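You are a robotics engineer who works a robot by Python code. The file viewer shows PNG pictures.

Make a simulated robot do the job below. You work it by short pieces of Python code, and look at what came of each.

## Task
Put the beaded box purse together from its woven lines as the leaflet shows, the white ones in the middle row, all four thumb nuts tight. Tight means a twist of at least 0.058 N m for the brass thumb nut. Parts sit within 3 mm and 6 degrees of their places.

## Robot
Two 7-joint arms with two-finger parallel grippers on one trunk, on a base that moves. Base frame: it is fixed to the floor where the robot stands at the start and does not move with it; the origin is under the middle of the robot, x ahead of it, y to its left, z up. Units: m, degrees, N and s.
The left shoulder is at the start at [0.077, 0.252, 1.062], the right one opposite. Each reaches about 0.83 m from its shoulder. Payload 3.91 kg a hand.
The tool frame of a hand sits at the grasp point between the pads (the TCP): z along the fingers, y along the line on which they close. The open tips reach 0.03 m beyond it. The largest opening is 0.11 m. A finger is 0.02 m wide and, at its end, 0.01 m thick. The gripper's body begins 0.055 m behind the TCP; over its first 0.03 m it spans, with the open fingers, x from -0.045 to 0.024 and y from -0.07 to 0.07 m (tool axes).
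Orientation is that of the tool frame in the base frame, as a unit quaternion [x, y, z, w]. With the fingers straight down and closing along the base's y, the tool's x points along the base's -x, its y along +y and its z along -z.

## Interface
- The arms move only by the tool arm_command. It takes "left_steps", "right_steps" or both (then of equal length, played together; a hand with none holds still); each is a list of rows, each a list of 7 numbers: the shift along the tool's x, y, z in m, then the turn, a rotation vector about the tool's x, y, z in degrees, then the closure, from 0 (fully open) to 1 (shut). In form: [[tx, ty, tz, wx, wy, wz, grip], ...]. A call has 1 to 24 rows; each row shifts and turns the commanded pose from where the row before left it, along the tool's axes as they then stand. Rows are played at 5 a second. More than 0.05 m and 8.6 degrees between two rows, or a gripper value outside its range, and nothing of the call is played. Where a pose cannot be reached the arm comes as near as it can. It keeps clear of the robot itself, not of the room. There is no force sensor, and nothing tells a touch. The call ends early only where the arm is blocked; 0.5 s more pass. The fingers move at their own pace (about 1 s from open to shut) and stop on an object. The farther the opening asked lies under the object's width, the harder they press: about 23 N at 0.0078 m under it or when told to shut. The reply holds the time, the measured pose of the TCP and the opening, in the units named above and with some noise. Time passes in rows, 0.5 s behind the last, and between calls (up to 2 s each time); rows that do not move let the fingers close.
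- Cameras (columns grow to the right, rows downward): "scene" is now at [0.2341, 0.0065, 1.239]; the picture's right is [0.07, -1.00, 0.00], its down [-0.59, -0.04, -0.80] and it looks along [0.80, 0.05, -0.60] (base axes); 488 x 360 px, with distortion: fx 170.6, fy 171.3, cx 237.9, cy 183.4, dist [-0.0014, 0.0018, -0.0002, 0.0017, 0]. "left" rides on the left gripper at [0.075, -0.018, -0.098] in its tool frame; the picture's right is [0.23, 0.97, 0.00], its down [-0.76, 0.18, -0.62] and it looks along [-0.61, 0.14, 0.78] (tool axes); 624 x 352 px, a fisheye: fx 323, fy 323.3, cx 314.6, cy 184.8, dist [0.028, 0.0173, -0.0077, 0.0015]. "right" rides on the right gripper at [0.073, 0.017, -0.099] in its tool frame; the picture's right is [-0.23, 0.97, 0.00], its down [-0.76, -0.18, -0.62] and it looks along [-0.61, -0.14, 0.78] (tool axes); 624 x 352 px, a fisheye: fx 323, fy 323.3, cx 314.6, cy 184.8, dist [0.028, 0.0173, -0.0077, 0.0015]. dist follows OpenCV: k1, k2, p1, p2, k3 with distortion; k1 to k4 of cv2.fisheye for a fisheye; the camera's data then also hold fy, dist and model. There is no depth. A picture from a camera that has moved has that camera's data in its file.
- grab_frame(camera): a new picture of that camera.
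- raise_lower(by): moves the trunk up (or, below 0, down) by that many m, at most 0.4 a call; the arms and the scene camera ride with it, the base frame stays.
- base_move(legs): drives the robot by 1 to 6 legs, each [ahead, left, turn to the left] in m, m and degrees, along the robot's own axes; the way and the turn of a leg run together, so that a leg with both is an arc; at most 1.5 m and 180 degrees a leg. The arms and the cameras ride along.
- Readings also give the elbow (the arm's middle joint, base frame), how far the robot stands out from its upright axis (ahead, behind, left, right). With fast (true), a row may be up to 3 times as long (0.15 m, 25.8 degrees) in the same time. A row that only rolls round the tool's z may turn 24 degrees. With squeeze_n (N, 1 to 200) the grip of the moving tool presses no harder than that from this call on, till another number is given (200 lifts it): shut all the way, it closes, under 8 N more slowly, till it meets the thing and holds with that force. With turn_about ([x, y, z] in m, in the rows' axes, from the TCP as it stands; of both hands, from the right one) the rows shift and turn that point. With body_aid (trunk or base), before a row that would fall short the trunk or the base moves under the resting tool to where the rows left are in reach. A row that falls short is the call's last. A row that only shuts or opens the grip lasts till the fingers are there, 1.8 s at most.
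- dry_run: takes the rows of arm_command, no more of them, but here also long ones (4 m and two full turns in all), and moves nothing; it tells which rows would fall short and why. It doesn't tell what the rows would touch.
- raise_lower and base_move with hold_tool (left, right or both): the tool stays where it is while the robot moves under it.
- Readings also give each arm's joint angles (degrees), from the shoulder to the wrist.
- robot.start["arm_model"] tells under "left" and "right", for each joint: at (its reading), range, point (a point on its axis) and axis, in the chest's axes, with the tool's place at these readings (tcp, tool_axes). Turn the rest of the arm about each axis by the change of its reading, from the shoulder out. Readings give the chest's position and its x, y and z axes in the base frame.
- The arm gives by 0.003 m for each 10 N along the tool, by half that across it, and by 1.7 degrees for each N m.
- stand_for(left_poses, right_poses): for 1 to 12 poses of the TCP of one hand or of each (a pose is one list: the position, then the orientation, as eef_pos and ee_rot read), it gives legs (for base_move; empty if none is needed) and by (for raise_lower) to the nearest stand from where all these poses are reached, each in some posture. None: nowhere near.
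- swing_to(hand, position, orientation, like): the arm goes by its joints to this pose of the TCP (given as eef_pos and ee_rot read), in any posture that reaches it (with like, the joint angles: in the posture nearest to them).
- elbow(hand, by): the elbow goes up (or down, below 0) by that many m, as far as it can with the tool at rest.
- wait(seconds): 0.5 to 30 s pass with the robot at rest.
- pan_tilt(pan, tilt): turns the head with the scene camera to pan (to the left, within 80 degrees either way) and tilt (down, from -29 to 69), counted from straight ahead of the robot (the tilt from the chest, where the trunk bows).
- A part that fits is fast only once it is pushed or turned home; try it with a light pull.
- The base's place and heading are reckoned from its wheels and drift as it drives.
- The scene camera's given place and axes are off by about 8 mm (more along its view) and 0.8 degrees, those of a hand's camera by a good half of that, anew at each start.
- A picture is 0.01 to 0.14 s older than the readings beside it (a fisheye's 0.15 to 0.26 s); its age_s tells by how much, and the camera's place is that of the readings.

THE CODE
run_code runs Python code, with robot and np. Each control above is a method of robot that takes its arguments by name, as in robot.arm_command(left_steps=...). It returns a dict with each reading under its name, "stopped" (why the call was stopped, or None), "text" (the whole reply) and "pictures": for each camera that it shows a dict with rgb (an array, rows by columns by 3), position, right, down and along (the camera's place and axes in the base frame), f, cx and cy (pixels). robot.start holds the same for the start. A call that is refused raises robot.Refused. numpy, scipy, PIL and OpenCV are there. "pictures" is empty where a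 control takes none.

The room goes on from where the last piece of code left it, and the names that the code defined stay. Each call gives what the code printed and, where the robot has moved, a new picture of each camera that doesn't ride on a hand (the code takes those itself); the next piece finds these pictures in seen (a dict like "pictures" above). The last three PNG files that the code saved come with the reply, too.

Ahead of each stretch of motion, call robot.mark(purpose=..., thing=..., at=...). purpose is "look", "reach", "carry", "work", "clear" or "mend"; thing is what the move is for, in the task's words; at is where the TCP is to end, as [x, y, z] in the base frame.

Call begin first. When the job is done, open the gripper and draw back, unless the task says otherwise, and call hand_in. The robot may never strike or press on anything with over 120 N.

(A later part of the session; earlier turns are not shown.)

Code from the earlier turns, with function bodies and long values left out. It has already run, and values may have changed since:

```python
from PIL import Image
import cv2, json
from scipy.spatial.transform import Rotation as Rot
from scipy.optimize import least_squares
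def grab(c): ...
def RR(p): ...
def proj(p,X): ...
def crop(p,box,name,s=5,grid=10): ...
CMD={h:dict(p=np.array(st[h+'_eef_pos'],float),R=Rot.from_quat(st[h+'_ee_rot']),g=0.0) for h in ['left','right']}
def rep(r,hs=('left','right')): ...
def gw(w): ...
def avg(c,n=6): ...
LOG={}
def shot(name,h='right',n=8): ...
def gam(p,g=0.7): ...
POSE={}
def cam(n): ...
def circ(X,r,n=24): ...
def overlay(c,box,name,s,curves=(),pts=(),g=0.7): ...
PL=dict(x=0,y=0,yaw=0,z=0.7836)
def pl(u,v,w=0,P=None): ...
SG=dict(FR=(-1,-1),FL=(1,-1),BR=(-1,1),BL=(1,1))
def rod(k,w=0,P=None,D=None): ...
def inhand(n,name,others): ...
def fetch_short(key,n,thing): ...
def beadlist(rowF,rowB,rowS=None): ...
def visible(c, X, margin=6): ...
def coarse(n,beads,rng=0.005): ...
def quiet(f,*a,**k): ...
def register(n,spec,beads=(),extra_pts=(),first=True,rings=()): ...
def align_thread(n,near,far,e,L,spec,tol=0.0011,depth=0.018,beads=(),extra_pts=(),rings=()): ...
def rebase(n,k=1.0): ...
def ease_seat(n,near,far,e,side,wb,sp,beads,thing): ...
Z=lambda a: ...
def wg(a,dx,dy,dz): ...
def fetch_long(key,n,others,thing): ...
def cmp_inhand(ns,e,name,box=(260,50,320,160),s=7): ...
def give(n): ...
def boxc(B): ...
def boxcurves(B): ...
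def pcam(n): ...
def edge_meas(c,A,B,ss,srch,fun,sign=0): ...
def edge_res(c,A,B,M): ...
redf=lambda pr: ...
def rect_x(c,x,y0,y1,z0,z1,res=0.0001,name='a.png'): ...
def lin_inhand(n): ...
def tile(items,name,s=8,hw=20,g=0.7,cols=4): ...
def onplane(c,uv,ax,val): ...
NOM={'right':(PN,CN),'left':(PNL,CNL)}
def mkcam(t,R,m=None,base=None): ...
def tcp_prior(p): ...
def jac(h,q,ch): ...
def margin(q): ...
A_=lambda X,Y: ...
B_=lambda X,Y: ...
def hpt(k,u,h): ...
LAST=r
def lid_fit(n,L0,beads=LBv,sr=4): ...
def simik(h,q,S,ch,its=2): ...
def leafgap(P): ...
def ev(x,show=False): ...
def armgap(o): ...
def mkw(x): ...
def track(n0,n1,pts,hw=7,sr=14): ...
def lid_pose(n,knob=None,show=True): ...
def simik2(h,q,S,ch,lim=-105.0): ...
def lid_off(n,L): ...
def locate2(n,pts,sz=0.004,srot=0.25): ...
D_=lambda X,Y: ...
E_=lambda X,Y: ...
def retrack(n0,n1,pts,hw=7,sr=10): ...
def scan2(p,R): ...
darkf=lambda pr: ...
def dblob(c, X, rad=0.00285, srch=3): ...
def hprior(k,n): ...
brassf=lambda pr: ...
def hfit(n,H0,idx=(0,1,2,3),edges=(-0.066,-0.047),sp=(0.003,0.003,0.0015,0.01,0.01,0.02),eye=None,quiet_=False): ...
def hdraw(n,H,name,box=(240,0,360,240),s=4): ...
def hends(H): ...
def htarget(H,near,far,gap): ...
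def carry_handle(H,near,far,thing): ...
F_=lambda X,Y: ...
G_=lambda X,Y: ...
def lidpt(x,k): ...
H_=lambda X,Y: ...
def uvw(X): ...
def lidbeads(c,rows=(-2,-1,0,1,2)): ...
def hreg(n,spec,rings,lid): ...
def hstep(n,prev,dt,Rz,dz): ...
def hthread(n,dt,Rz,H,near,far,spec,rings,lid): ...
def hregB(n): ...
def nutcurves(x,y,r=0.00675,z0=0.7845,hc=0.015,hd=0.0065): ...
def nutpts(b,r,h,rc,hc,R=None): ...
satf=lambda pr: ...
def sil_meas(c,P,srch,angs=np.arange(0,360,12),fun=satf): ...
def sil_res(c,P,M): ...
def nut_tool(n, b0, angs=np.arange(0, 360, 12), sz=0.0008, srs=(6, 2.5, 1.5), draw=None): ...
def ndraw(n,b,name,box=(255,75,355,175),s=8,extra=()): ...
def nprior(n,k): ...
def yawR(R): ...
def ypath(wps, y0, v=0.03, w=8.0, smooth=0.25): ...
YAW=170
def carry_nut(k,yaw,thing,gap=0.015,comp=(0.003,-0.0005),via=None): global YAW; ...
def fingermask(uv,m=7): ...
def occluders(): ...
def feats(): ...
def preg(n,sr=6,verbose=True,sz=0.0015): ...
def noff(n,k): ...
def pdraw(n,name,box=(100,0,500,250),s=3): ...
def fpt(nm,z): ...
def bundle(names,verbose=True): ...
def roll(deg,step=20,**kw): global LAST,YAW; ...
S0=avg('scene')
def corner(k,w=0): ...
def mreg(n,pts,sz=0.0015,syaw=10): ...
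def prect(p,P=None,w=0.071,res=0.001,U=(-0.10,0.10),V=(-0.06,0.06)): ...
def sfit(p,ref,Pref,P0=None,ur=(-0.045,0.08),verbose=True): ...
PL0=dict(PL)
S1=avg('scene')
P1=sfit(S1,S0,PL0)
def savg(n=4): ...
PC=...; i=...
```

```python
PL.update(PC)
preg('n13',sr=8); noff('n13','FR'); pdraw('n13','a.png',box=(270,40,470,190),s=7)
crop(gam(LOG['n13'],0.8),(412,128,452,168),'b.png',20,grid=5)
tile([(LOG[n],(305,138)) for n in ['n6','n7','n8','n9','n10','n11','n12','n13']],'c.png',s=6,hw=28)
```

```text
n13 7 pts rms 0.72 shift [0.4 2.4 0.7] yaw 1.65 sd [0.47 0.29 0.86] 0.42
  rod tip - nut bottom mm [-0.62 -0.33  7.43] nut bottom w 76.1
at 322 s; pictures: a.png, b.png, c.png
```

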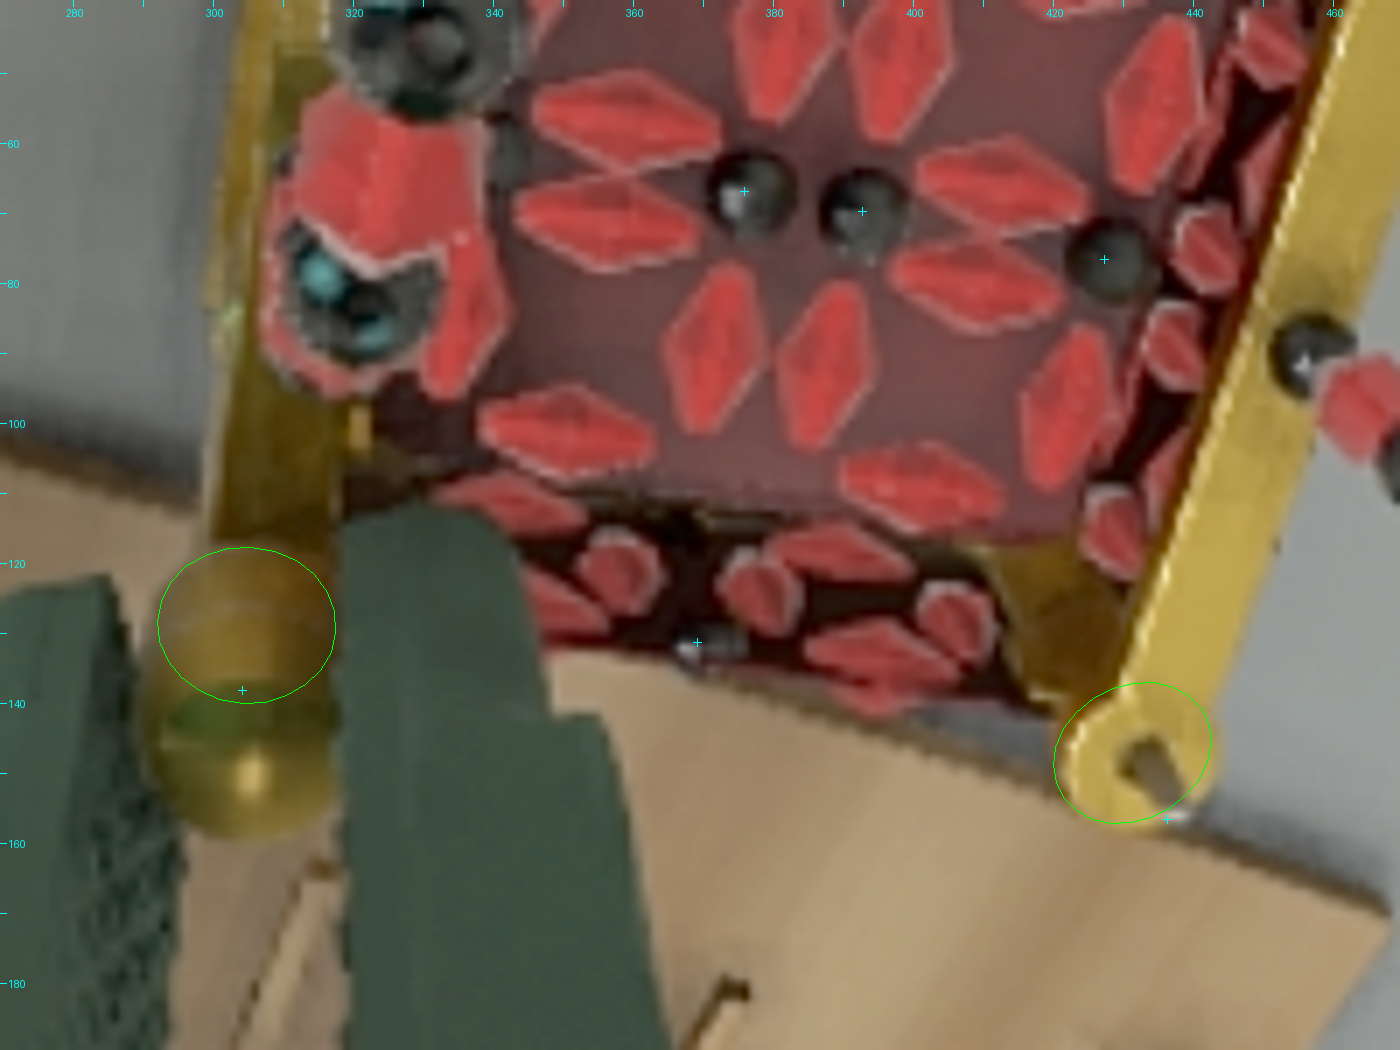

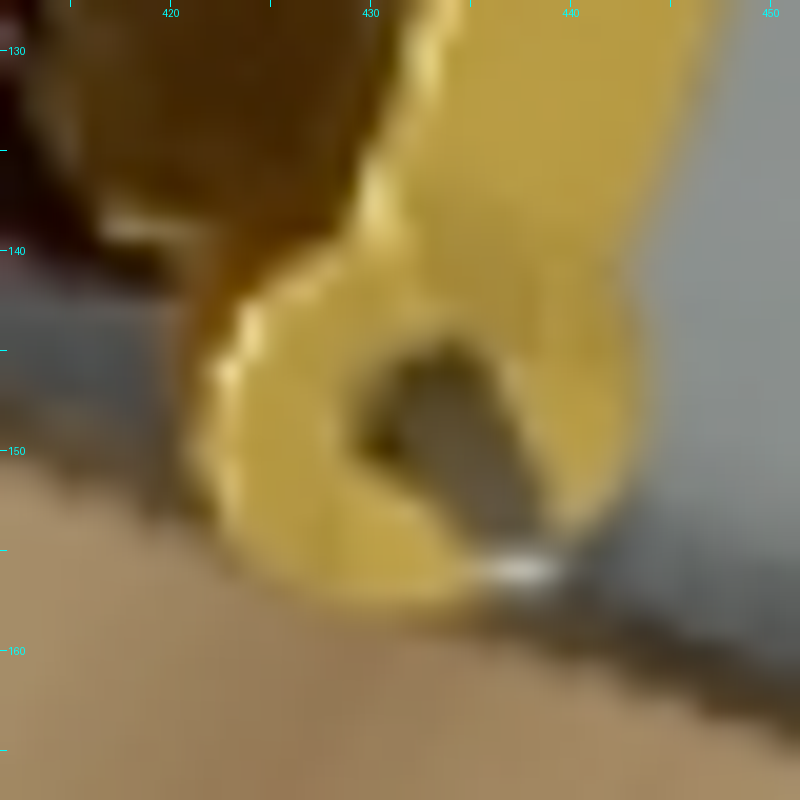

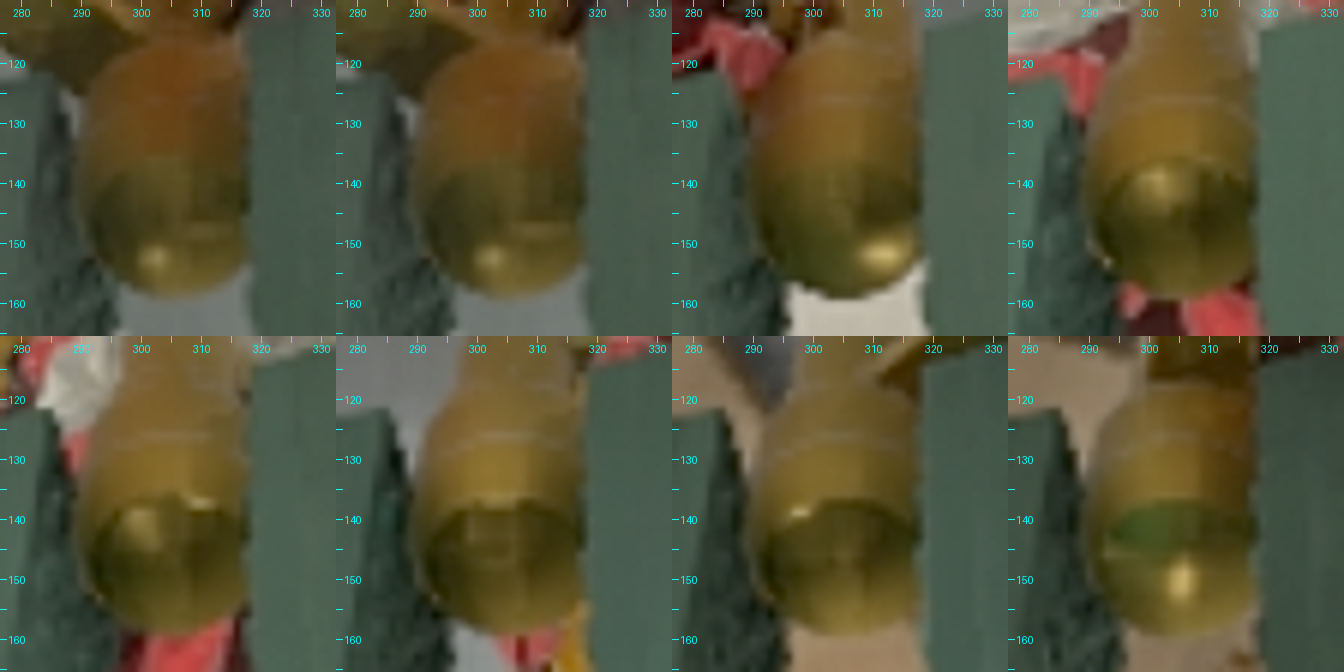

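```python
def rows_play(rows,**kw):
    global LAST,YAW
    r=robot.arm_command(right_steps=rows,**kw); LAST=r; c=CMD['right']; p,R=c['p'].copy(),c['R']
    for w in rows:
        p=p+R.apply(w[:3]); R=R*Rot.from_rotvec(w[3:6],degrees=True); YAW-=w[5]
    CMD['right']=dict(p=p,R=R,g=rows[-1][6])
    if r['stopped']: print('STOPPED',r['text'])
    rep(r,['right']); return r
GO=gw(0.020)
rows=[[0,0,-0.0027,0,0,0,1.0],[0,0,0,0,0,0,GO]]+[[0,0,0,0,0,-23.9,GO]]*13
print(robot.dry_run(right_steps=rows)['text'])
robot.mark(purpose='work',thing='thumb nut',at=(CMD['right']['p']+[0,0,0.0027]).tolist())
r=rows_play(rows); print(YAW); print(r['text'])
shot('n14','right'); preg('n14'); noff('n14','FR'); pdraw('n14','a.png',box=(230,0,450,180),s=6)
```

```text
every row is in reach
right pos [ 0.5685 -0.0898  0.8939] err mm [-5.4  0.9 -0.1] deg [-0.23  0.12  0.59] w 0.0195 q [126.5, 41.6, -89.7, 125.6, 94.4, -90.9, -157.6]
t 325.7 stopped None chest [0.201, -0.0024, 1.0709]
250.70000000000002
time: 325.7
left_eef_pos: [0.7275, 0.0999, 1.3201]
left_ee_rot: [0.351, 0.847, -0.152, 0.369]
left_width: 0.0278
left_joint angles: [144.1, 3.2, -38.1, 52.7, 76.2, -97.6, -1.7]
left_elbow: [0.4738, 0.3006, 1.204]
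right_eef_pos: [0.5685, -0.0898, 0.8939]
right_ee_rot: [0.813, 0.583, -0.002, 0.001]
right_width: 0.0195
right_joint angles: [126.5, 41.6, -89.7, 125.6, 94.4, -90.9, -157.6]
right_elbow: [0.5591, -0.399, 1.0787]
right joints allow a turn about the tool's z of: [330.0, -10.0]
trunk travel left (down, up): [-0.318, 0.197]
robot x, y, heading: [0.1425, -0.0171, 9.8]
stands out: [0.631, 0.312, 0.33, 0.513]
chest position: [0.201, -0.0024, 1.0709]
chest axes: [[0.8319, 0.1436, -0.536], [-0.1702, 0.9854, -0.0001], [0.5281, 0.0913, 0.8442]]
head pan, tilt: [-11.9, 60.0]
n14 5 pts rms 0.84 shift [ 1.7  0.7 -2. ] yaw 2.07 sd [0.39 0.28 0.94] 0.47
  rod tip - nut bottom mm [-1.95 -0.04  9.62] nut bottom w 73.9
at 326 s; pictures: scene, a.png
```

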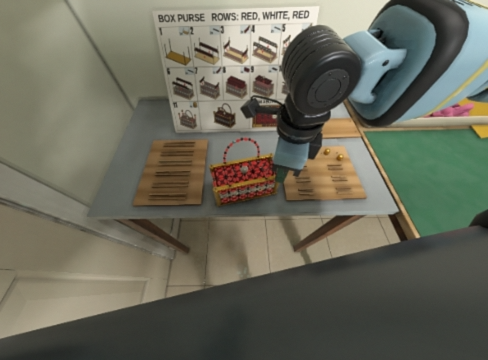

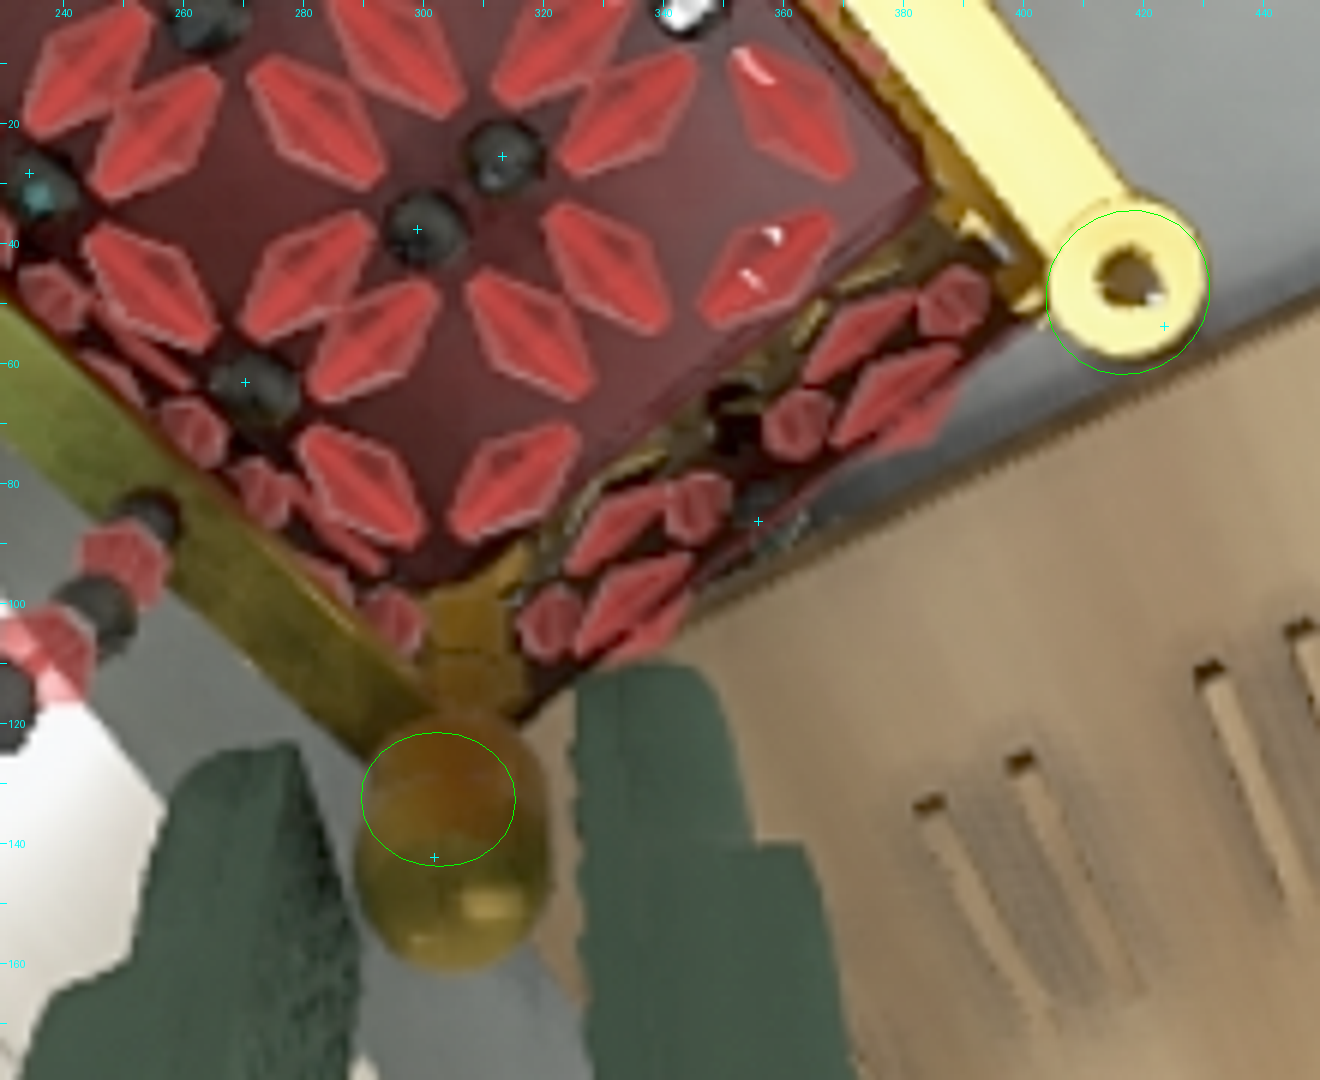

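```python
def nutv(n):
    # row of the nut's upper-end outline and column of its middle
    a=LOG[n]['rgb'].astype(float); y=(a[...,0]+a[...,1])/2-a[...,2]
    return np.round(y[150:170,301:309].mean(1)).astype(int)
robot.mark(purpose='work',thing='thumb nut',at=(CMD['right']['p']-[0,0,0.003]).tolist())
r=rows_play([[0,0,0,0,0,0,1.0],[0,0,0.003,0,0,0,1.0]],squeeze_n=14); shot('o0','right'); give('o0')
PC=sfit(savg(),S0,PL0,PC); TURN={'FR':300}
for i in range(1,11):
    r=roll(32,16); TURN['FR']+=32; Pn=sfit(savg(),S0,PL0,PC); d=Pn['yaw']-PC['yaw']; PC=Pn
    shot('o%d'%i,'right',n=3); ez=r['right_eef_pos'][2]-CMD['right']['p'][2]
    if abs(d)>2.5 or ez<0.0012: break
print(TURN,YAW)
tile([(LOG['o%d'%j],(305,138)) for j in range(i+1)],'c.png',s=6,hw=28)
```

```text
right pos [ 0.5687 -0.0898  0.8938] err mm [-5.2  0.9  2.8] deg [-0.29  0.21  0.59] w 0.014 q [126.5, 41.5, -89.7, 125.5, 94.3, -91.0, -157.5]
t 326.8 stopped None chest [0.2011, -0.0028, 1.0707]
o0 d(tool) [-0.2 -5.4 -2.8] rot(tool) [ 0.06 -0.37 -0.61]
purse d mm [-0.9 -2.5] dyaw -0.43 rms 7.5
right pos [ 0.5687 -0.0897  0.8936] err mm [-5.2  1.   2.6] deg [-0.26  0.39  0.31] w 0.014 q [128.5, 41.6, -90.5, 125.5, 95.8, -90.4, -125.4]
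t 327.8 stopped None chest [0.2033, -0.0015, 1.0651]
purse d mm [-0.9 -2.5] dyaw -0.50 rms 6.5
right pos [ 0.5698 -0.0905  0.8947] err mm [-4.1  0.2  3.7] deg [0.09 0.46 0.52] w 0.014 q [126.8, 41.8, -91.0, 125.3, 94.5, -89.6, -94.0]
t 328.6 stopped None chest [0.1999, -0.002, 1.0723]
purse d mm [-1.  -2.5] dyaw -0.35 rms 8.2
right pos [ 0.5697 -0.0903  0.8945] err mm [-4.2  0.4  3.5] deg [0.08 0.34 0.48] w 0.014 q [128.5, 41.7, -91.9, 125.4, 95.2, -89.1, -61.8]
t 329.4 stopped None chest [0.202, -0.0021, 1.0688]
purse d mm [-0.6 -2.5] dyaw -0.22 rms 7.7
right pos [ 0.5697 -0.09    0.8944] err mm [-4.2  0.7  3.4] deg [-0.41 -0.04  0.58] w 0.014 q [128.6, 41.4, -92.1, 125.5, 95.0, -89.3, -29.5]
t 330.3 stopped None chest [0.202, -0.002, 1.069]
purse d mm [-0.9 -2.5] dyaw -0.30 rms 7.9
right pos [ 0.5696 -0.0884  0.8914] err mm [-4.3  2.3  0.4] deg [-0.33  0.16  0.6 ] w 0.0139 q [129.0, 41.4, -93.3, 125.4, 94.8, -88.3, 2.3]
t 331.1 stopped None chest [0.2011, -0.002, 1.0706]
purse d mm [-0.8 -2.6] dyaw -0.24 rms 8.7
{'FR': 460} 90.70000000000002
at 331 s; pictures: scene, c.png
```

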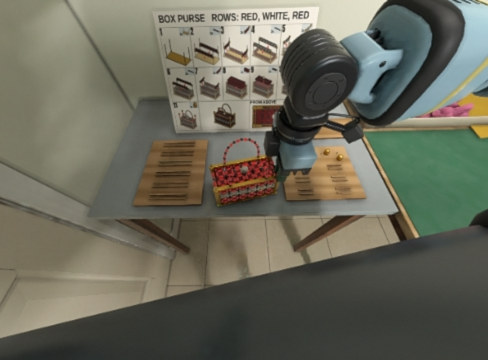

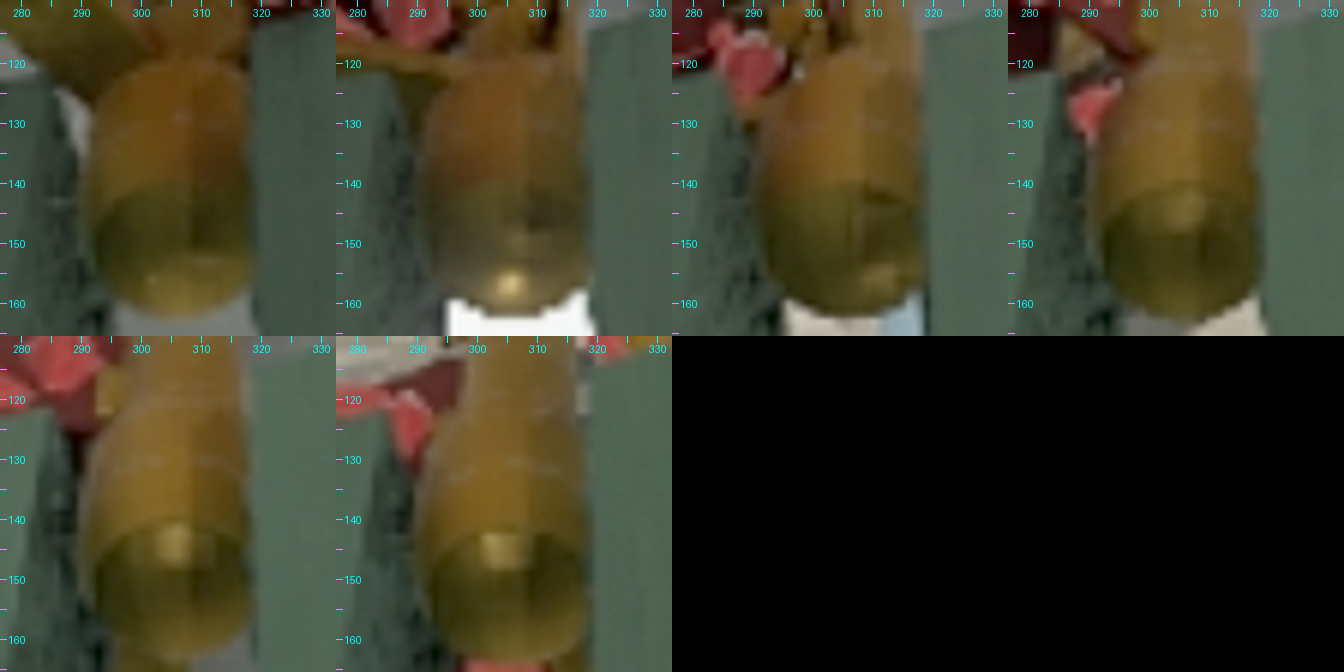

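```python
for n in ['o0','o1','o2','o3','o4','o5']:
    p=LOG[n]; P_,C_=NOM['right']; Rc=Rot.from_matrix(RR(p)@C_.T); print(n,np.round(p['position']-Rc.apply(P_),4),p['tcp'],p['q'],nutv(n))
shot('o5b','right',n=16); p=LOG['o5b']; Rc=Rot.from_matrix(RR(p)@C_.T); print(np.round(p['position']-Rc.apply(P_),4))
a=crop(gam(LOG['o4'],0.7),(190,40,400,240),'a.png',4,grid=10); b=crop(gam(LOG['o5b'],0.7),(190,40,400,240),'a.png',4,grid=10)
W=Image.new('RGB',(a.width*2,a.height)); W.paste(a,(0,0)); W.paste(b,(a.width,0)); W.save('a.png')
tile([(LOG[n],(305,138)) for n in ['o3','o4','o5','o5b']],'c.png',s=7,hw=30)
```

```text
o0 [ 0.5688 -0.0884  0.8938] [ 0.5687 -0.0898  0.8938] [ 126.5   41.5  -89.7  125.5   94.3  -91.  -157.5] [27 28 31 33 36 39 42 45 47 49 49 45 33 18  8  3  2  2  3  3]
o1 [ 0.5695 -0.0894  0.892 ] [ 0.5687 -0.0897  0.8936] [ 128.5   41.6  -90.5  125.5   95.8  -90.4 -125.4] [29 28 27 28 33 42 52 57 56 50 42 33 22 10  2 -2 -2 -3 -3 -3]
o2 [ 0.5703 -0.0897  0.895 ] [ 0.5698 -0.0905  0.8947] [126.8  41.8 -91.  125.3  94.5 -89.6 -94. ] [29 28 27 26 27 27 28 28 28 28 27 25 23 21 21 21 22 23 24 24]
o3 [ 0.5698 -0.089   0.8947] [ 0.5697 -0.0903  0.8945] [128.5  41.7 -91.9 125.4  95.2 -89.1 -61.8] [28 27 27 27 28 29 30 33 35 36 37 36 29 20 14 12 14 18 21 24]
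o4 [ 0.5704 -0.0898  0.8938] [ 0.5697 -0.09    0.8944] [128.6  41.4 -92.1 125.5  95.  -89.3 -29.5] [31 30 30 30 31 33 34 36 38 40 41 41 39 35 33 33 33 33 34 34]
o5 [ 0.5691 -0.0893  0.8917] [ 0.5696 -0.0884  0.8914] [129.   41.4 -93.3 125.4  94.8 -88.3   2.3] [32 30 29 30 30 32 33 35 38 40 43 45 46 46 47 51 55 59 61 63]
[ 0.5691 -0.0893  0.8917]
at 331 s; pictures: a.png, c.png
```

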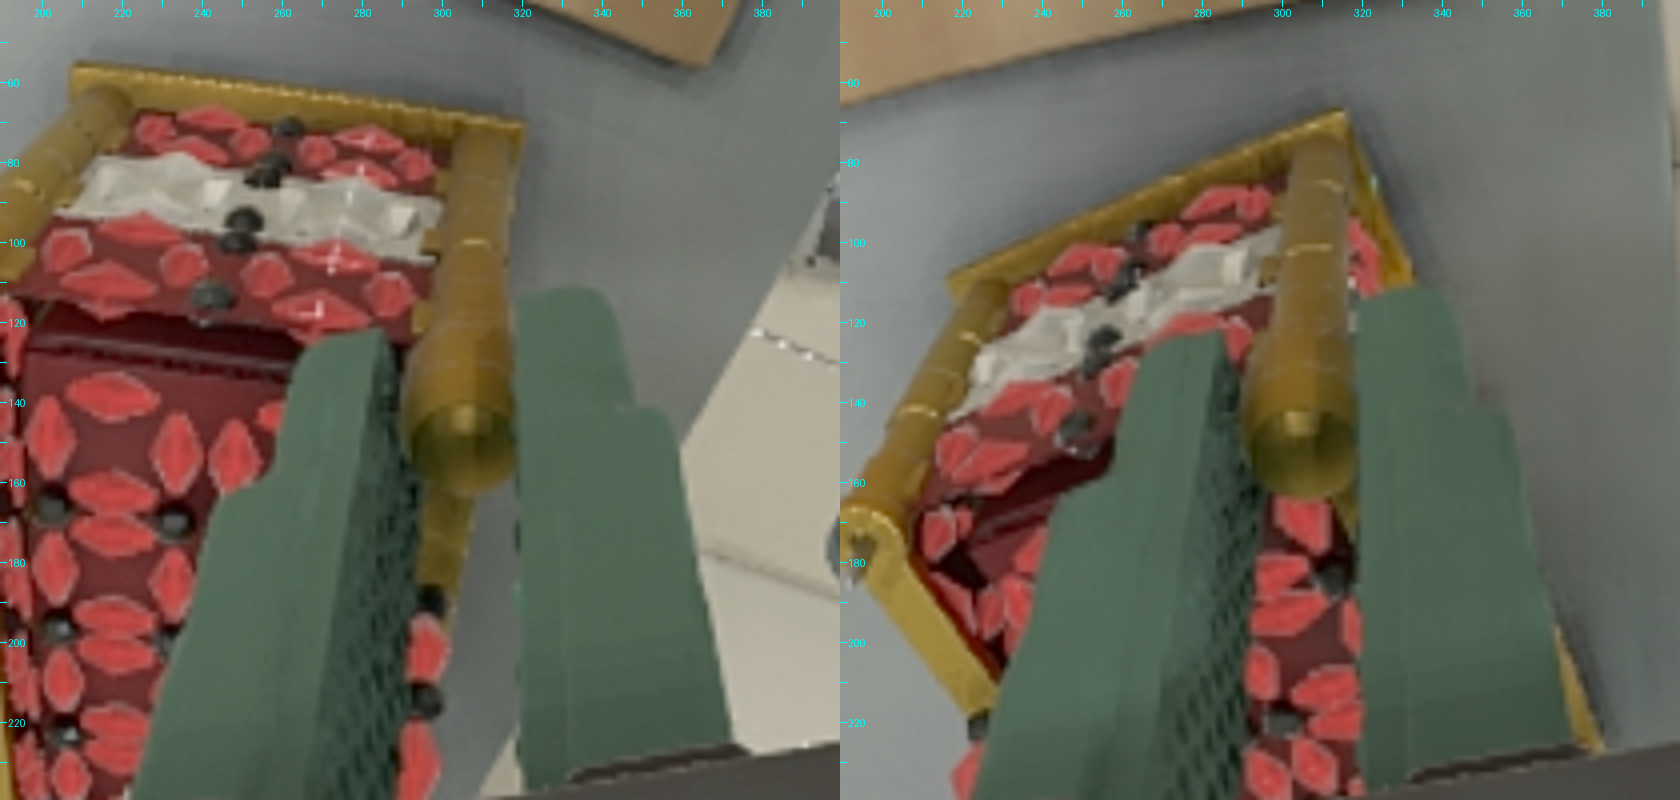

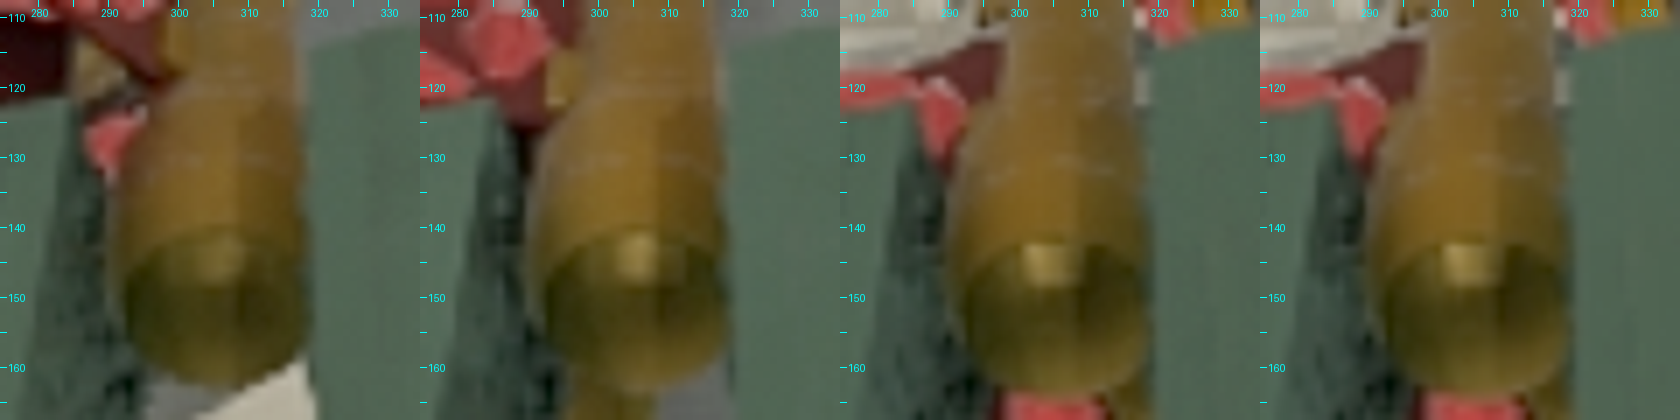

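```python
for i in (6,7):
    r=roll(20,10); TURN['FR']+=20; Pn=sfit(savg(),S0,PL0,PC); d=Pn['yaw']-PC['yaw']; PC=Pn
    shot('o%d'%i,'right',n=8)
    if abs(d)>2.5: break
tile([(LOG[n],(305,138)) for n in ['o4','o5b']+['o%d'%j for j in range(6,i+1)]],'c.png',s=7,hw=30)
```

```text
right pos [ 0.5694 -0.0884  0.8914] err mm [-4.5  2.3  0.4] deg [-0.23  0.12  0.34] w 0.0139 q [128.8, 41.5, -93.0, 125.5, 94.7, -88.5, 22.5]
t 331.8 stopped None chest [0.2015, -0.002, 1.0706]
purse d mm [-0.9 -2.6] dyaw -0.30 rms 9.1
right pos [ 0.5695 -0.0885  0.8914] err mm [-4.4  2.2  0.4] deg [-0.31  0.11  0.48] w 0.0139 q [130.6, 41.5, -94.2, 125.5, 95.8, -87.6, 42.3]
t 332.5 stopped None chest [0.203, -0.0018, 1.0677]
purse d mm [-1.  -2.5] dyaw -0.42 rms 7.2
at 332 s; pictures: scene, c.png
```

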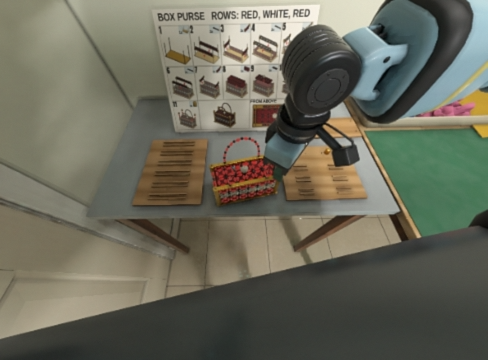

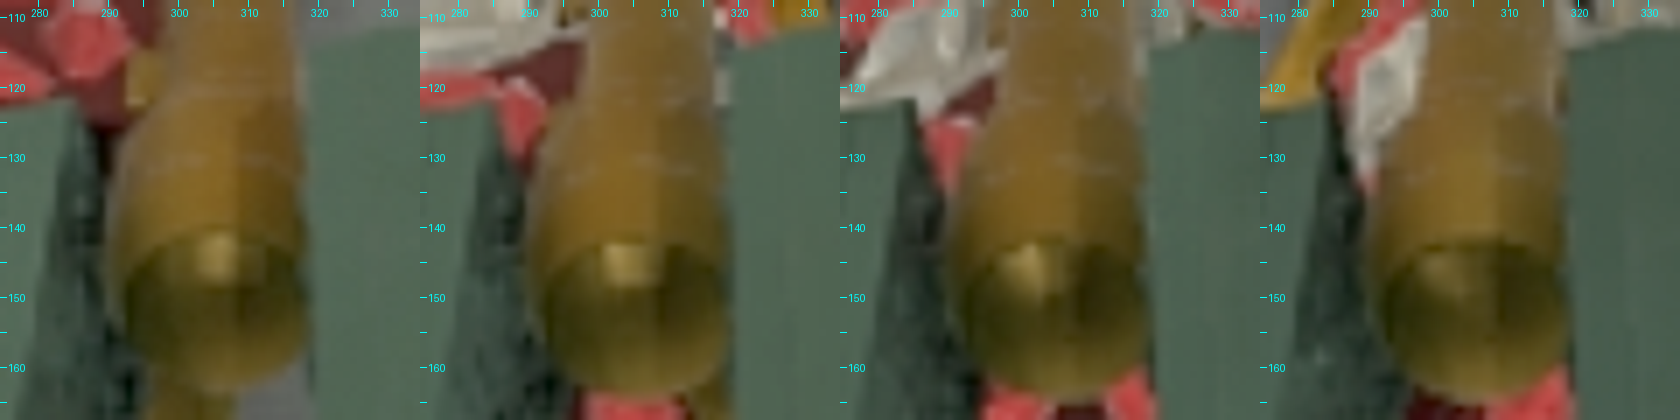

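```python
for n in ['n6','n8','n9','n10','n11','n12','n13','o0','o1','o2','o3','o4','o5b','o6','o7']:
    a=LOG[n]['rgb'].astype(float).sum(2); v0=133 if n[0]=='o' else 129
    pr=a[v0:v0+7,293:317].mean(0); print(n.ljust(4),' '.join('%3d'%x for x in np.diff(pr)))
print('    ',' '.join('%3d'%x for x in range(293,316)))
ims=[]
for n in ['o3','o4','o5b','o6','o7']:
    q=dict(LOG[n]); b=q['rgb'].astype(float); g=b.sum(2); hp=g-cv2.GaussianBlur(g,(0,0),2.5); q['rgb']=np.clip(128+hp*8,0,255).astype(np.uint8)[...,None].repeat(3,2); ims.append((q,(305,142)))
tile(ims,'c.png',s=7,hw=24,g=1,cols=5)
```

```text
n6     1   1   1   0   2   2   1  -3  -1  -1  -1   0   1   0  -6  -7  -4  -2  -3  -2   0   0   1
n8     5   6   6   6   8   9   6   6   7   4   0   0   2   2 -10 -19  -5  -5  -8  -5  -4  -1   1
n9     5   5   3   3   6   7   2   0   1   2  -2   0   1   0 -11 -17  -4  -7  -8  -6  -2   0   0
n10    2   4   2   2   5   7   2   4   3   6   0   0   4   2 -11 -20  -6  -6  -6  -6  -4   0   2
n11    9   8   8   4  10  13   3   6   2   0  -5  -3  -1  -5 -16 -24 -11 -11 -11  -8  -4  -4   0
n12    3   5   4   1   4   7   0  -1   0  -1  -4  -4  -1  -3 -13 -21  -6  -7  -6  -3  -3  -2  -4
n13    6   7   8   3   5   9   2  -2  -5  -1  -6  -4  -4  -5 -18 -24 -12 -10  -9  -6  -1  -1  -5
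o0     7   5   1   1   1   2  -1  -2   0  -1  -2  -3  -2  -2 -10 -15  -2  -2  -2  -2   0   0   0
o1     1   3   5   0   4   2   3   3   2   6   1   2   3   3  -6 -14  -1  -1  -2  -2   0  -1  -1
o2     7   4   7   4   7   7  10   7   7  10   1   3   5   2 -12 -22  -2  -5  -4  -6  -4  -2   2
o3    12  11  13   5   9   9   5   5   6   6   0   0   1  -1 -16 -24  -6  -6  -6  -5  -5  -2  -3
o4     7   9   9   4   7   7   2   3   2   0  -3  -3   0  -5 -17 -26  -4  -4  -7  -7  -2  -1   0
o5b    8   9  12   3   5   5   1   1   1   1  -2  -2   0  -1 -13 -22  -5  -4  -4  -4  -2   1   3
o6     6   9  11   3   4   5   2   3   2   2   0  -2   0  -3 -13 -20  -6  -5  -6  -2  -3  -2   0
o7     6  10  12   4   7   8   3   5   6   6   0   0   1  -1 -14 -24  -6  -6  -8  -7  -2  -2  -1
     293 294 295 296 297 298 299 300 301 302 303 304 305 306 307 308 309 310 311 312 313 314 315
at 332 s; pictures: c.png
```

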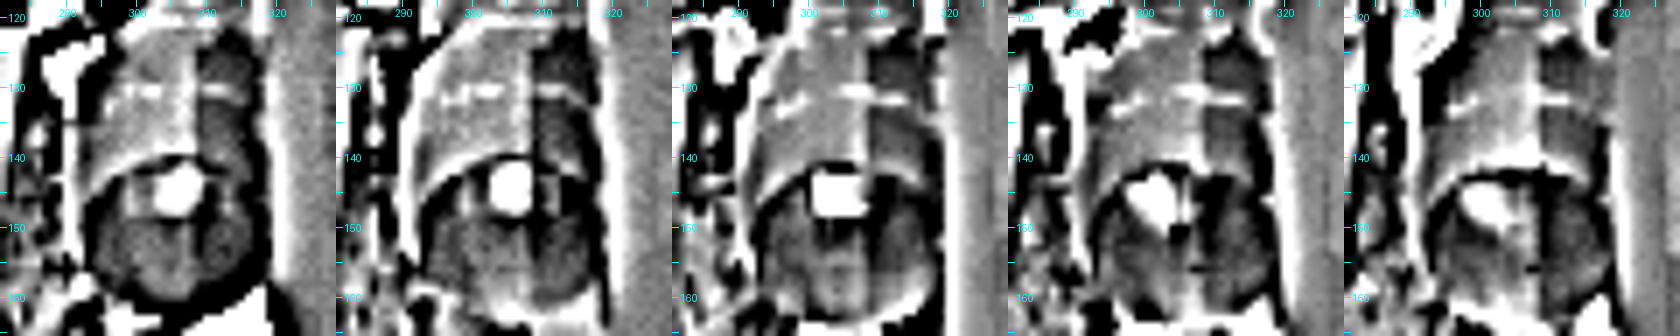

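```python
robot.mark(purpose='work',thing='thumb nut',at=CMD['right']['p'].tolist())
G1=gw(0.018)
r=rows_play([[0,0,0,0,0,0,G1],[0,0,-0.0035,0,0,0,G1],[0,0,0,0,0,0,1.0],[0,0,0,0,0,0,1.0]],squeeze_n=200); shot('p0','right')
r=rows_play([[0,0,0.0035,0,0,0,1.0]]); shot('p1','right')
def nuty(n,ref):
    # vertical shift of the nut's image against a reference picture (px, + = deeper in the pads)
    def prof(n):
        a=LOG[n]['rgb'].astype(float); return cv2.GaussianBlur(a.sum(2),(0,0),0.6)[:,300:307].mean(1)
    a=prof(n); g=np.diff(a)[133:150]; i=g.argmin(); y=g[max(i-1,0):i+2]
    return 133.5+i+(0.5*(y[0]-y[2])/(y[0]-2*y[1]+y[2]) if len(y)==3 else 0)
for i in range(2,6):
    r=roll(24,12); TURN['FR']+=24; Pn=sfit(savg(),S0,PL0,PC); d=Pn['yaw']-PC['yaw']; PC=Pn
    shot('p%d'%i,'right',n=8); ez=r['right_eef_pos'][2]-CMD['right']['p'][2]
    if abs(d)>2.5 or ez<0.0012: break
print(TURN,YAW)
tile([(LOG['p%d'%j],(305,138)) for j in range(i+1)],'c.png',s=7,hw=30,cols=3)
```

```text
right pos [ 0.5689 -0.0902  0.8943] err mm [-5.   0.5 -0.2] deg [-0.31  0.11  0.48] w 0.0136 q [130.9, 41.4, -93.9, 125.4, 96.2, -88.0, 42.3]
t 334.3 stopped None chest [0.2032, -0.0017, 1.0677]
right pos [ 0.5701 -0.0891  0.8938] err mm [-3.8  1.6  2.8] deg [-0.1   0.21  0.38] w 0.0136 q [130.7, 41.5, -93.9, 125.4, 96.0, -87.8, 42.3]
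t 334.8 stopped None chest [0.2027, -0.0022, 1.0678]
right pos [ 0.5702 -0.0892  0.8937] err mm [-3.7  1.5  2.7] deg [-0.16  0.2   0.12] w 0.0135 q [130.5, 41.6, -93.7, 125.5, 96.0, -87.9, 66.5]
t 335.5 stopped None chest [0.2028, -0.0018, 1.0677]
purse d mm [-0.8 -2.9] dyaw -0.31 rms 8.7
right pos [ 0.5702 -0.0894  0.8937] err mm [-3.7  1.3  2.7] deg [-0.01  0.23  0.16] w 0.0135 q [132.2, 41.6, -95.3, 125.5, 96.7, -86.8, 90.3]
t 336.2 stopped None chest [0.2023, -0.0026, 1.066]
purse d mm [-0.8 -2.8] dyaw -0.46 rms 7.7
right pos [ 0.5702 -0.0896  0.8936] err mm [-3.7  1.1  2.6] deg [-0.07  0.25  0.32] w 0.0135 q [132.3, 41.6, -96.3, 125.5, 96.4, -86.0, 114.1]
t 337.0 stopped None chest [0.2025, -0.0013, 1.0699]
purse d mm [-0.9 -2.9] dyaw -0.41 rms 8.0
right pos [ 0.5701 -0.0895  0.8936] err mm [-3.8  1.2  2.6] deg [-0.27  0.24  0.27] w 0.0136 q [132.3, 41.3, -96.3, 125.3, 96.4, -86.3, 138.2]
t 337.8 stopped None chest [0.2025, -0.0016, 1.0698]
purse d mm [-1.  -3.1] dyaw -0.38 rms 10.3
{'FR': 596} -45.29999999999998
at 338 s; pictures: scene, c.png
```

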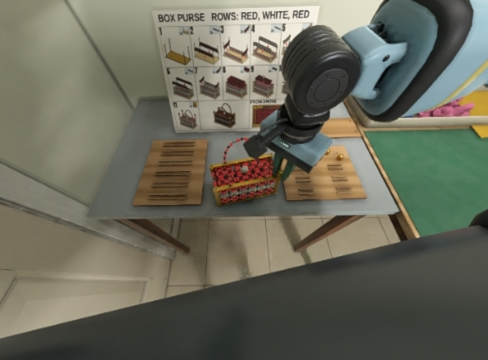

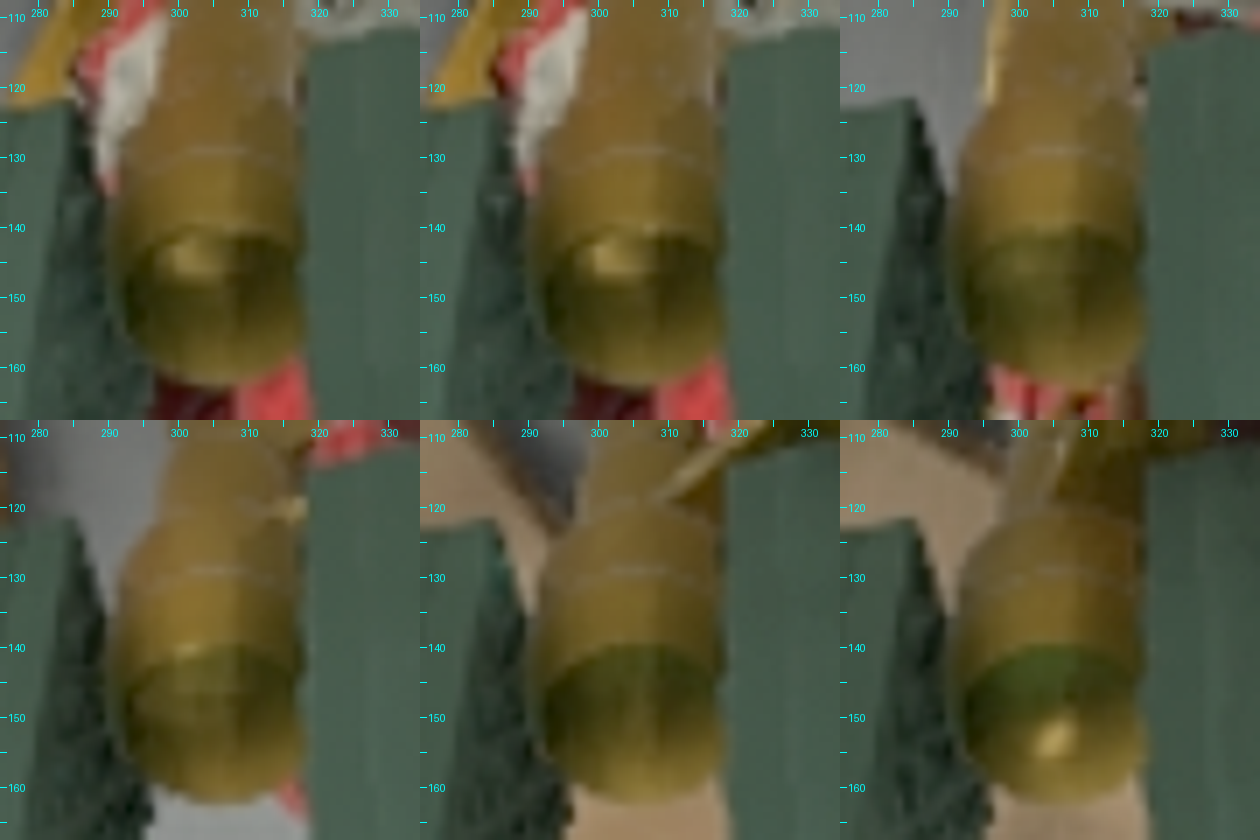

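```python
robot.mark(purpose='work',thing='thumb nut',at=(CMD['right']['p']+[0,0,0.0065]).tolist())
r=rows_play([[0,0,-0.0035,0,0,0,1.0],[0,0,-0.003,0,0,0,1.0]]); shot('p6','right')
a=crop(gam(LOG['p5'],0.7),(270,20,480,190),'a.png',4,grid=10); b=crop(gam(LOG['p6'],0.7),(270,20,480,190),'a.png',4,grid=10)
W=Image.new('RGB',(a.width*2,a.height)); W.paste(a,(0,0)); W.paste(b,(a.width,0)); W.save('a.png')
def flow(n1,n2,pts,hw=9):
    A=cv2.cvtColor(LOG[n1]['rgb'],cv2.COLOR_RGB2GRAY); B=cv2.cvtColor(LOG[n2]['rgb'],cv2.COLOR_RGB2GRAY); P=np.array(pts,np.float32).reshape(-1,1,2)
    Q,st,er=cv2.calcOpticalFlowPyrLK(A,B,P,None,winSize=(2*hw+1,2*hw+1),maxLevel=1); return np.round((Q-P).reshape(-1,2),2)
print(flow('p5','p6',[(305,152),(340,100),(380,80),(425,175),(262,95),(425,225)]))
```

```text
right pos [ 0.5706 -0.0897  0.8992] err mm [-3.3  1.   1.7] deg [-0.48  0.33  0.53] w 0.0136 q [132.7, 41.2, -95.7, 125.0, 97.2, -86.8, 137.8]
t 338.6 stopped None chest [0.203, -0.0013, 1.0698]
[[ 0.03 -0.17]
 [-1.   -2.86]
 [-1.15 -8.83]
 [ 0.84 -1.54]
 [-0.26 -1.8 ]
 [-0.82  0.19]]
at 339 s; pictures: scene, a.png
```

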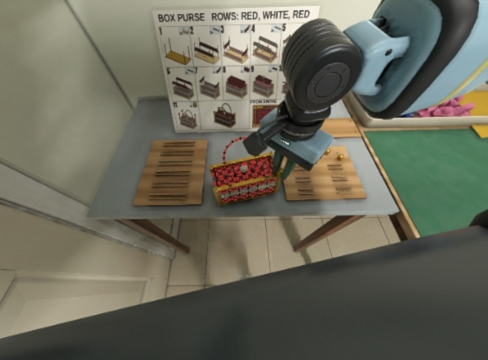

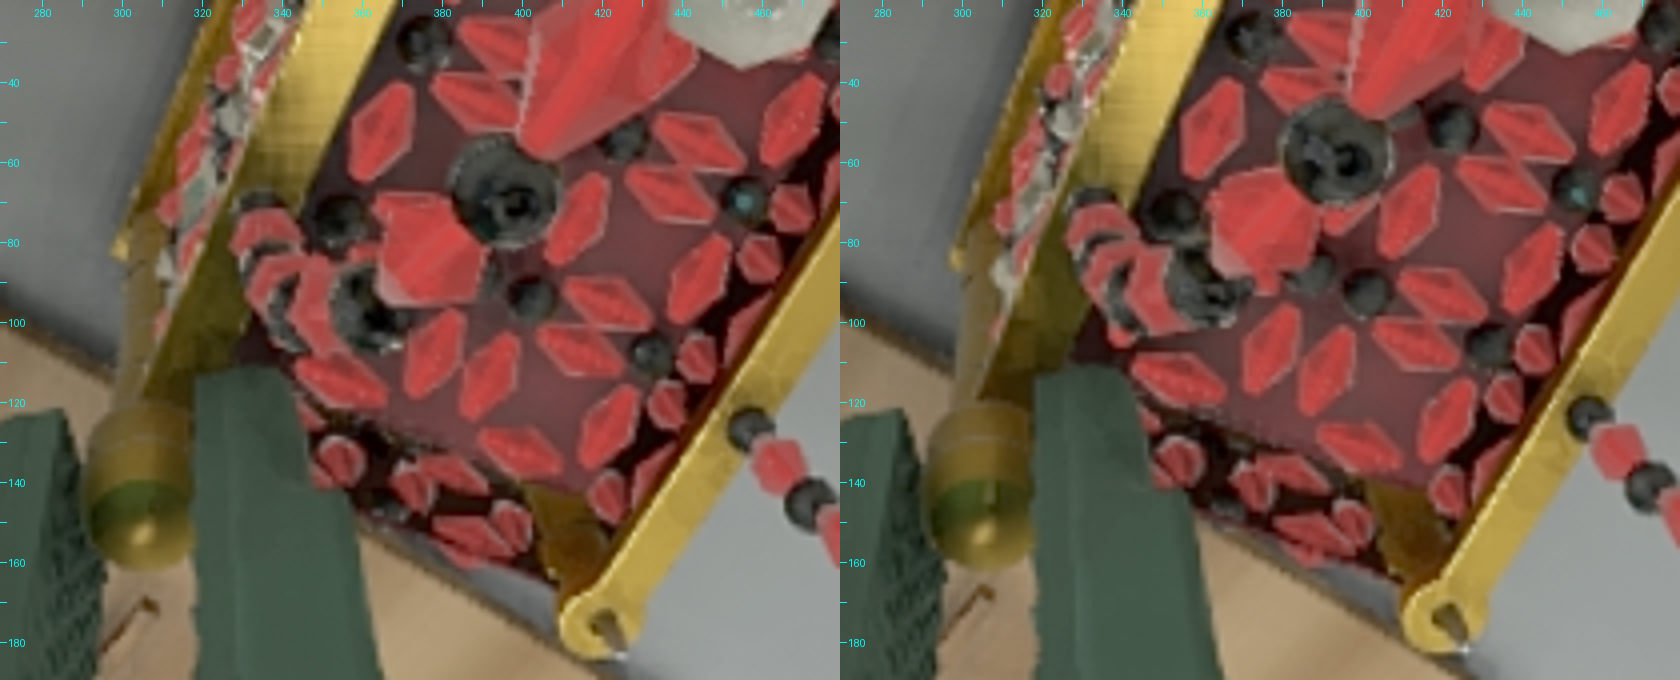

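```python
robot.mark(purpose='work',thing='thumb nut',at=(CMD['right']['p']-[0,0,0.003]).tolist())
r=rows_play([[0,0,0.0035,0,0,0,1.0],[0,0,0,0,0,0,GO]]+[[0,0,0,0,0,-23.0,GO]]*13+[[0,0,0,0,0,0,1.0],[0,0,0.003,0,0,0,1.0]]); shot('q0','right')
PC=sfit(savg(),S0,PL0,PC)
for i in range(1,10):
    r=roll(36,18); TURN['FR']+=36; Pn=sfit(savg(),S0,PL0,PC); d=Pn['yaw']-PC['yaw']; PC=Pn
    shot('q%d'%i,'right',n=4); ez=r['right_eef_pos'][2]-CMD['right']['p'][2]
    if abs(d)>2.5 or ez<0.0008: break
print(TURN,YAW)
tile([(LOG['q%d'%j],(305,138)) for j in range(i+1)],'c.png',s=5,hw=30,cols=5)
```

```text
right pos [ 0.5697 -0.0899  0.8951] err mm [-4.2  0.8  4.1] deg [-0.39  0.14  0.61] w 0.0136 q [126.2, 41.4, -87.9, 125.3, 94.9, -92.5, -160.4]
t 342.9 stopped None chest [0.2026, -0.002, 1.0647]
purse d mm [-0.8 -4.4] dyaw -0.42 rms 7.5
right pos [ 0.5711 -0.0895  0.8956] err mm [-2.8  1.2  4.6] deg [-0.51  0.07  0.37] w 0.0136 q [127.3, 41.5, -89.0, 125.4, 95.1, -91.8, -124.3]
t 343.8 stopped None chest [0.2031, -0.0014, 1.0653]
purse d mm [-1.2 -4.5] dyaw -0.59 rms 8.1
right pos [ 0.571  -0.0899  0.8955] err mm [-2.9  0.8  4.5] deg [-0.23 -0.12  0.48] w 0.0136 q [125.6, 41.7, -89.4, 125.3, 93.7, -91.2, -88.7]
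t 344.6 stopped None chest [0.2012, -0.0017, 1.0737]
purse d mm [-1.5 -3.6] dyaw -0.83 rms 8.3
right pos [ 0.5696 -0.091   0.8958] err mm [-4.3 -0.3  4.8] deg [-0.4   0.24  0.33] w 0.0136 q [125.6, 41.7, -89.9, 125.3, 93.8, -90.9, -52.6]
t 345.4 stopped None chest [0.2014, -0.0027, 1.0742]
purse d mm [-1.6 -2.7] dyaw -1.13 rms 8.3
right pos [ 0.5681 -0.0928  0.8952] err mm [-5.8 -2.1  4.2] deg [-0.5   0.49  0.25] w 0.0136 q [126.3, 41.8, -90.7, 125.2, 94.3, -90.3, -16.8]
t 346.2 stopped None chest [0.201, -0.0027, 1.0744]
purse d mm [-1.4 -2.4] dyaw -1.04 rms 8.1
right pos [ 0.5688 -0.0903  0.8957] err mm [-5.1  0.4  4.7] deg [-0.48  0.64  0.61] w 0.0136 q [127.0, 41.5, -91.5, 125.3, 94.6, -89.8, 19.3]
t 347.0 stopped None chest [0.2011, -0.0026, 1.0743]
purse d mm [-0.7 -1.3] dyaw -0.96 rms 8.0
right pos [ 0.568  -0.0896  0.8951] err mm [-5.9  1.1  4.1] deg [-0.33  0.61  0.73] w 0.0136 q [128.5, 41.5, -92.5, 125.4, 95.3, -88.9, 55.2]
t 347.8 stopped None chest [0.2023, -0.0017, 1.0722]
purse d mm [-0.3 -1.3] dyaw -0.66 rms 6.9
right pos [ 0.5681 -0.0884  0.8946] err mm [-5.8  2.3  3.6] deg [0.11 0.23 0.48] w 0.0136 q [130.0, 41.6, -93.3, 125.6, 95.9, -88.1, 91.3]
t 348.7 stopped None chest [0.2013, -0.0019, 1.0699]
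purse d mm [-0.1 -1.3] dyaw -0.47 rms 7.1
right pos [ 0.5676 -0.0888  0.8935] err mm [-6.3  1.9  2.5] deg [0.14 0.44 0.69] w 0.0136 q [131.0, 41.6, -94.2, 125.5, 96.4, -87.3, 127.1]
t 349.6 stopped None chest [0.2027, -0.0023, 1.0681]
purse d mm [-1. -2.] dyaw 0.23 rms 8.0
right pos [ 0.5698 -0.0877  0.8941] err mm [-4.1  3.   3.1] deg [0.1  0.35 0.25] w 0.0136 q [132.1, 41.5, -95.4, 125.4, 96.6, -86.4, 163.2]
t 350.4 stopped None chest [0.2029, -0.002, 1.0681]
purse d mm [-1.1 -2.2] dyaw 0.35 rms 7.5
{'FR': 920} -70.29999999999998
at 350 s; pictures: scene, c.png
```

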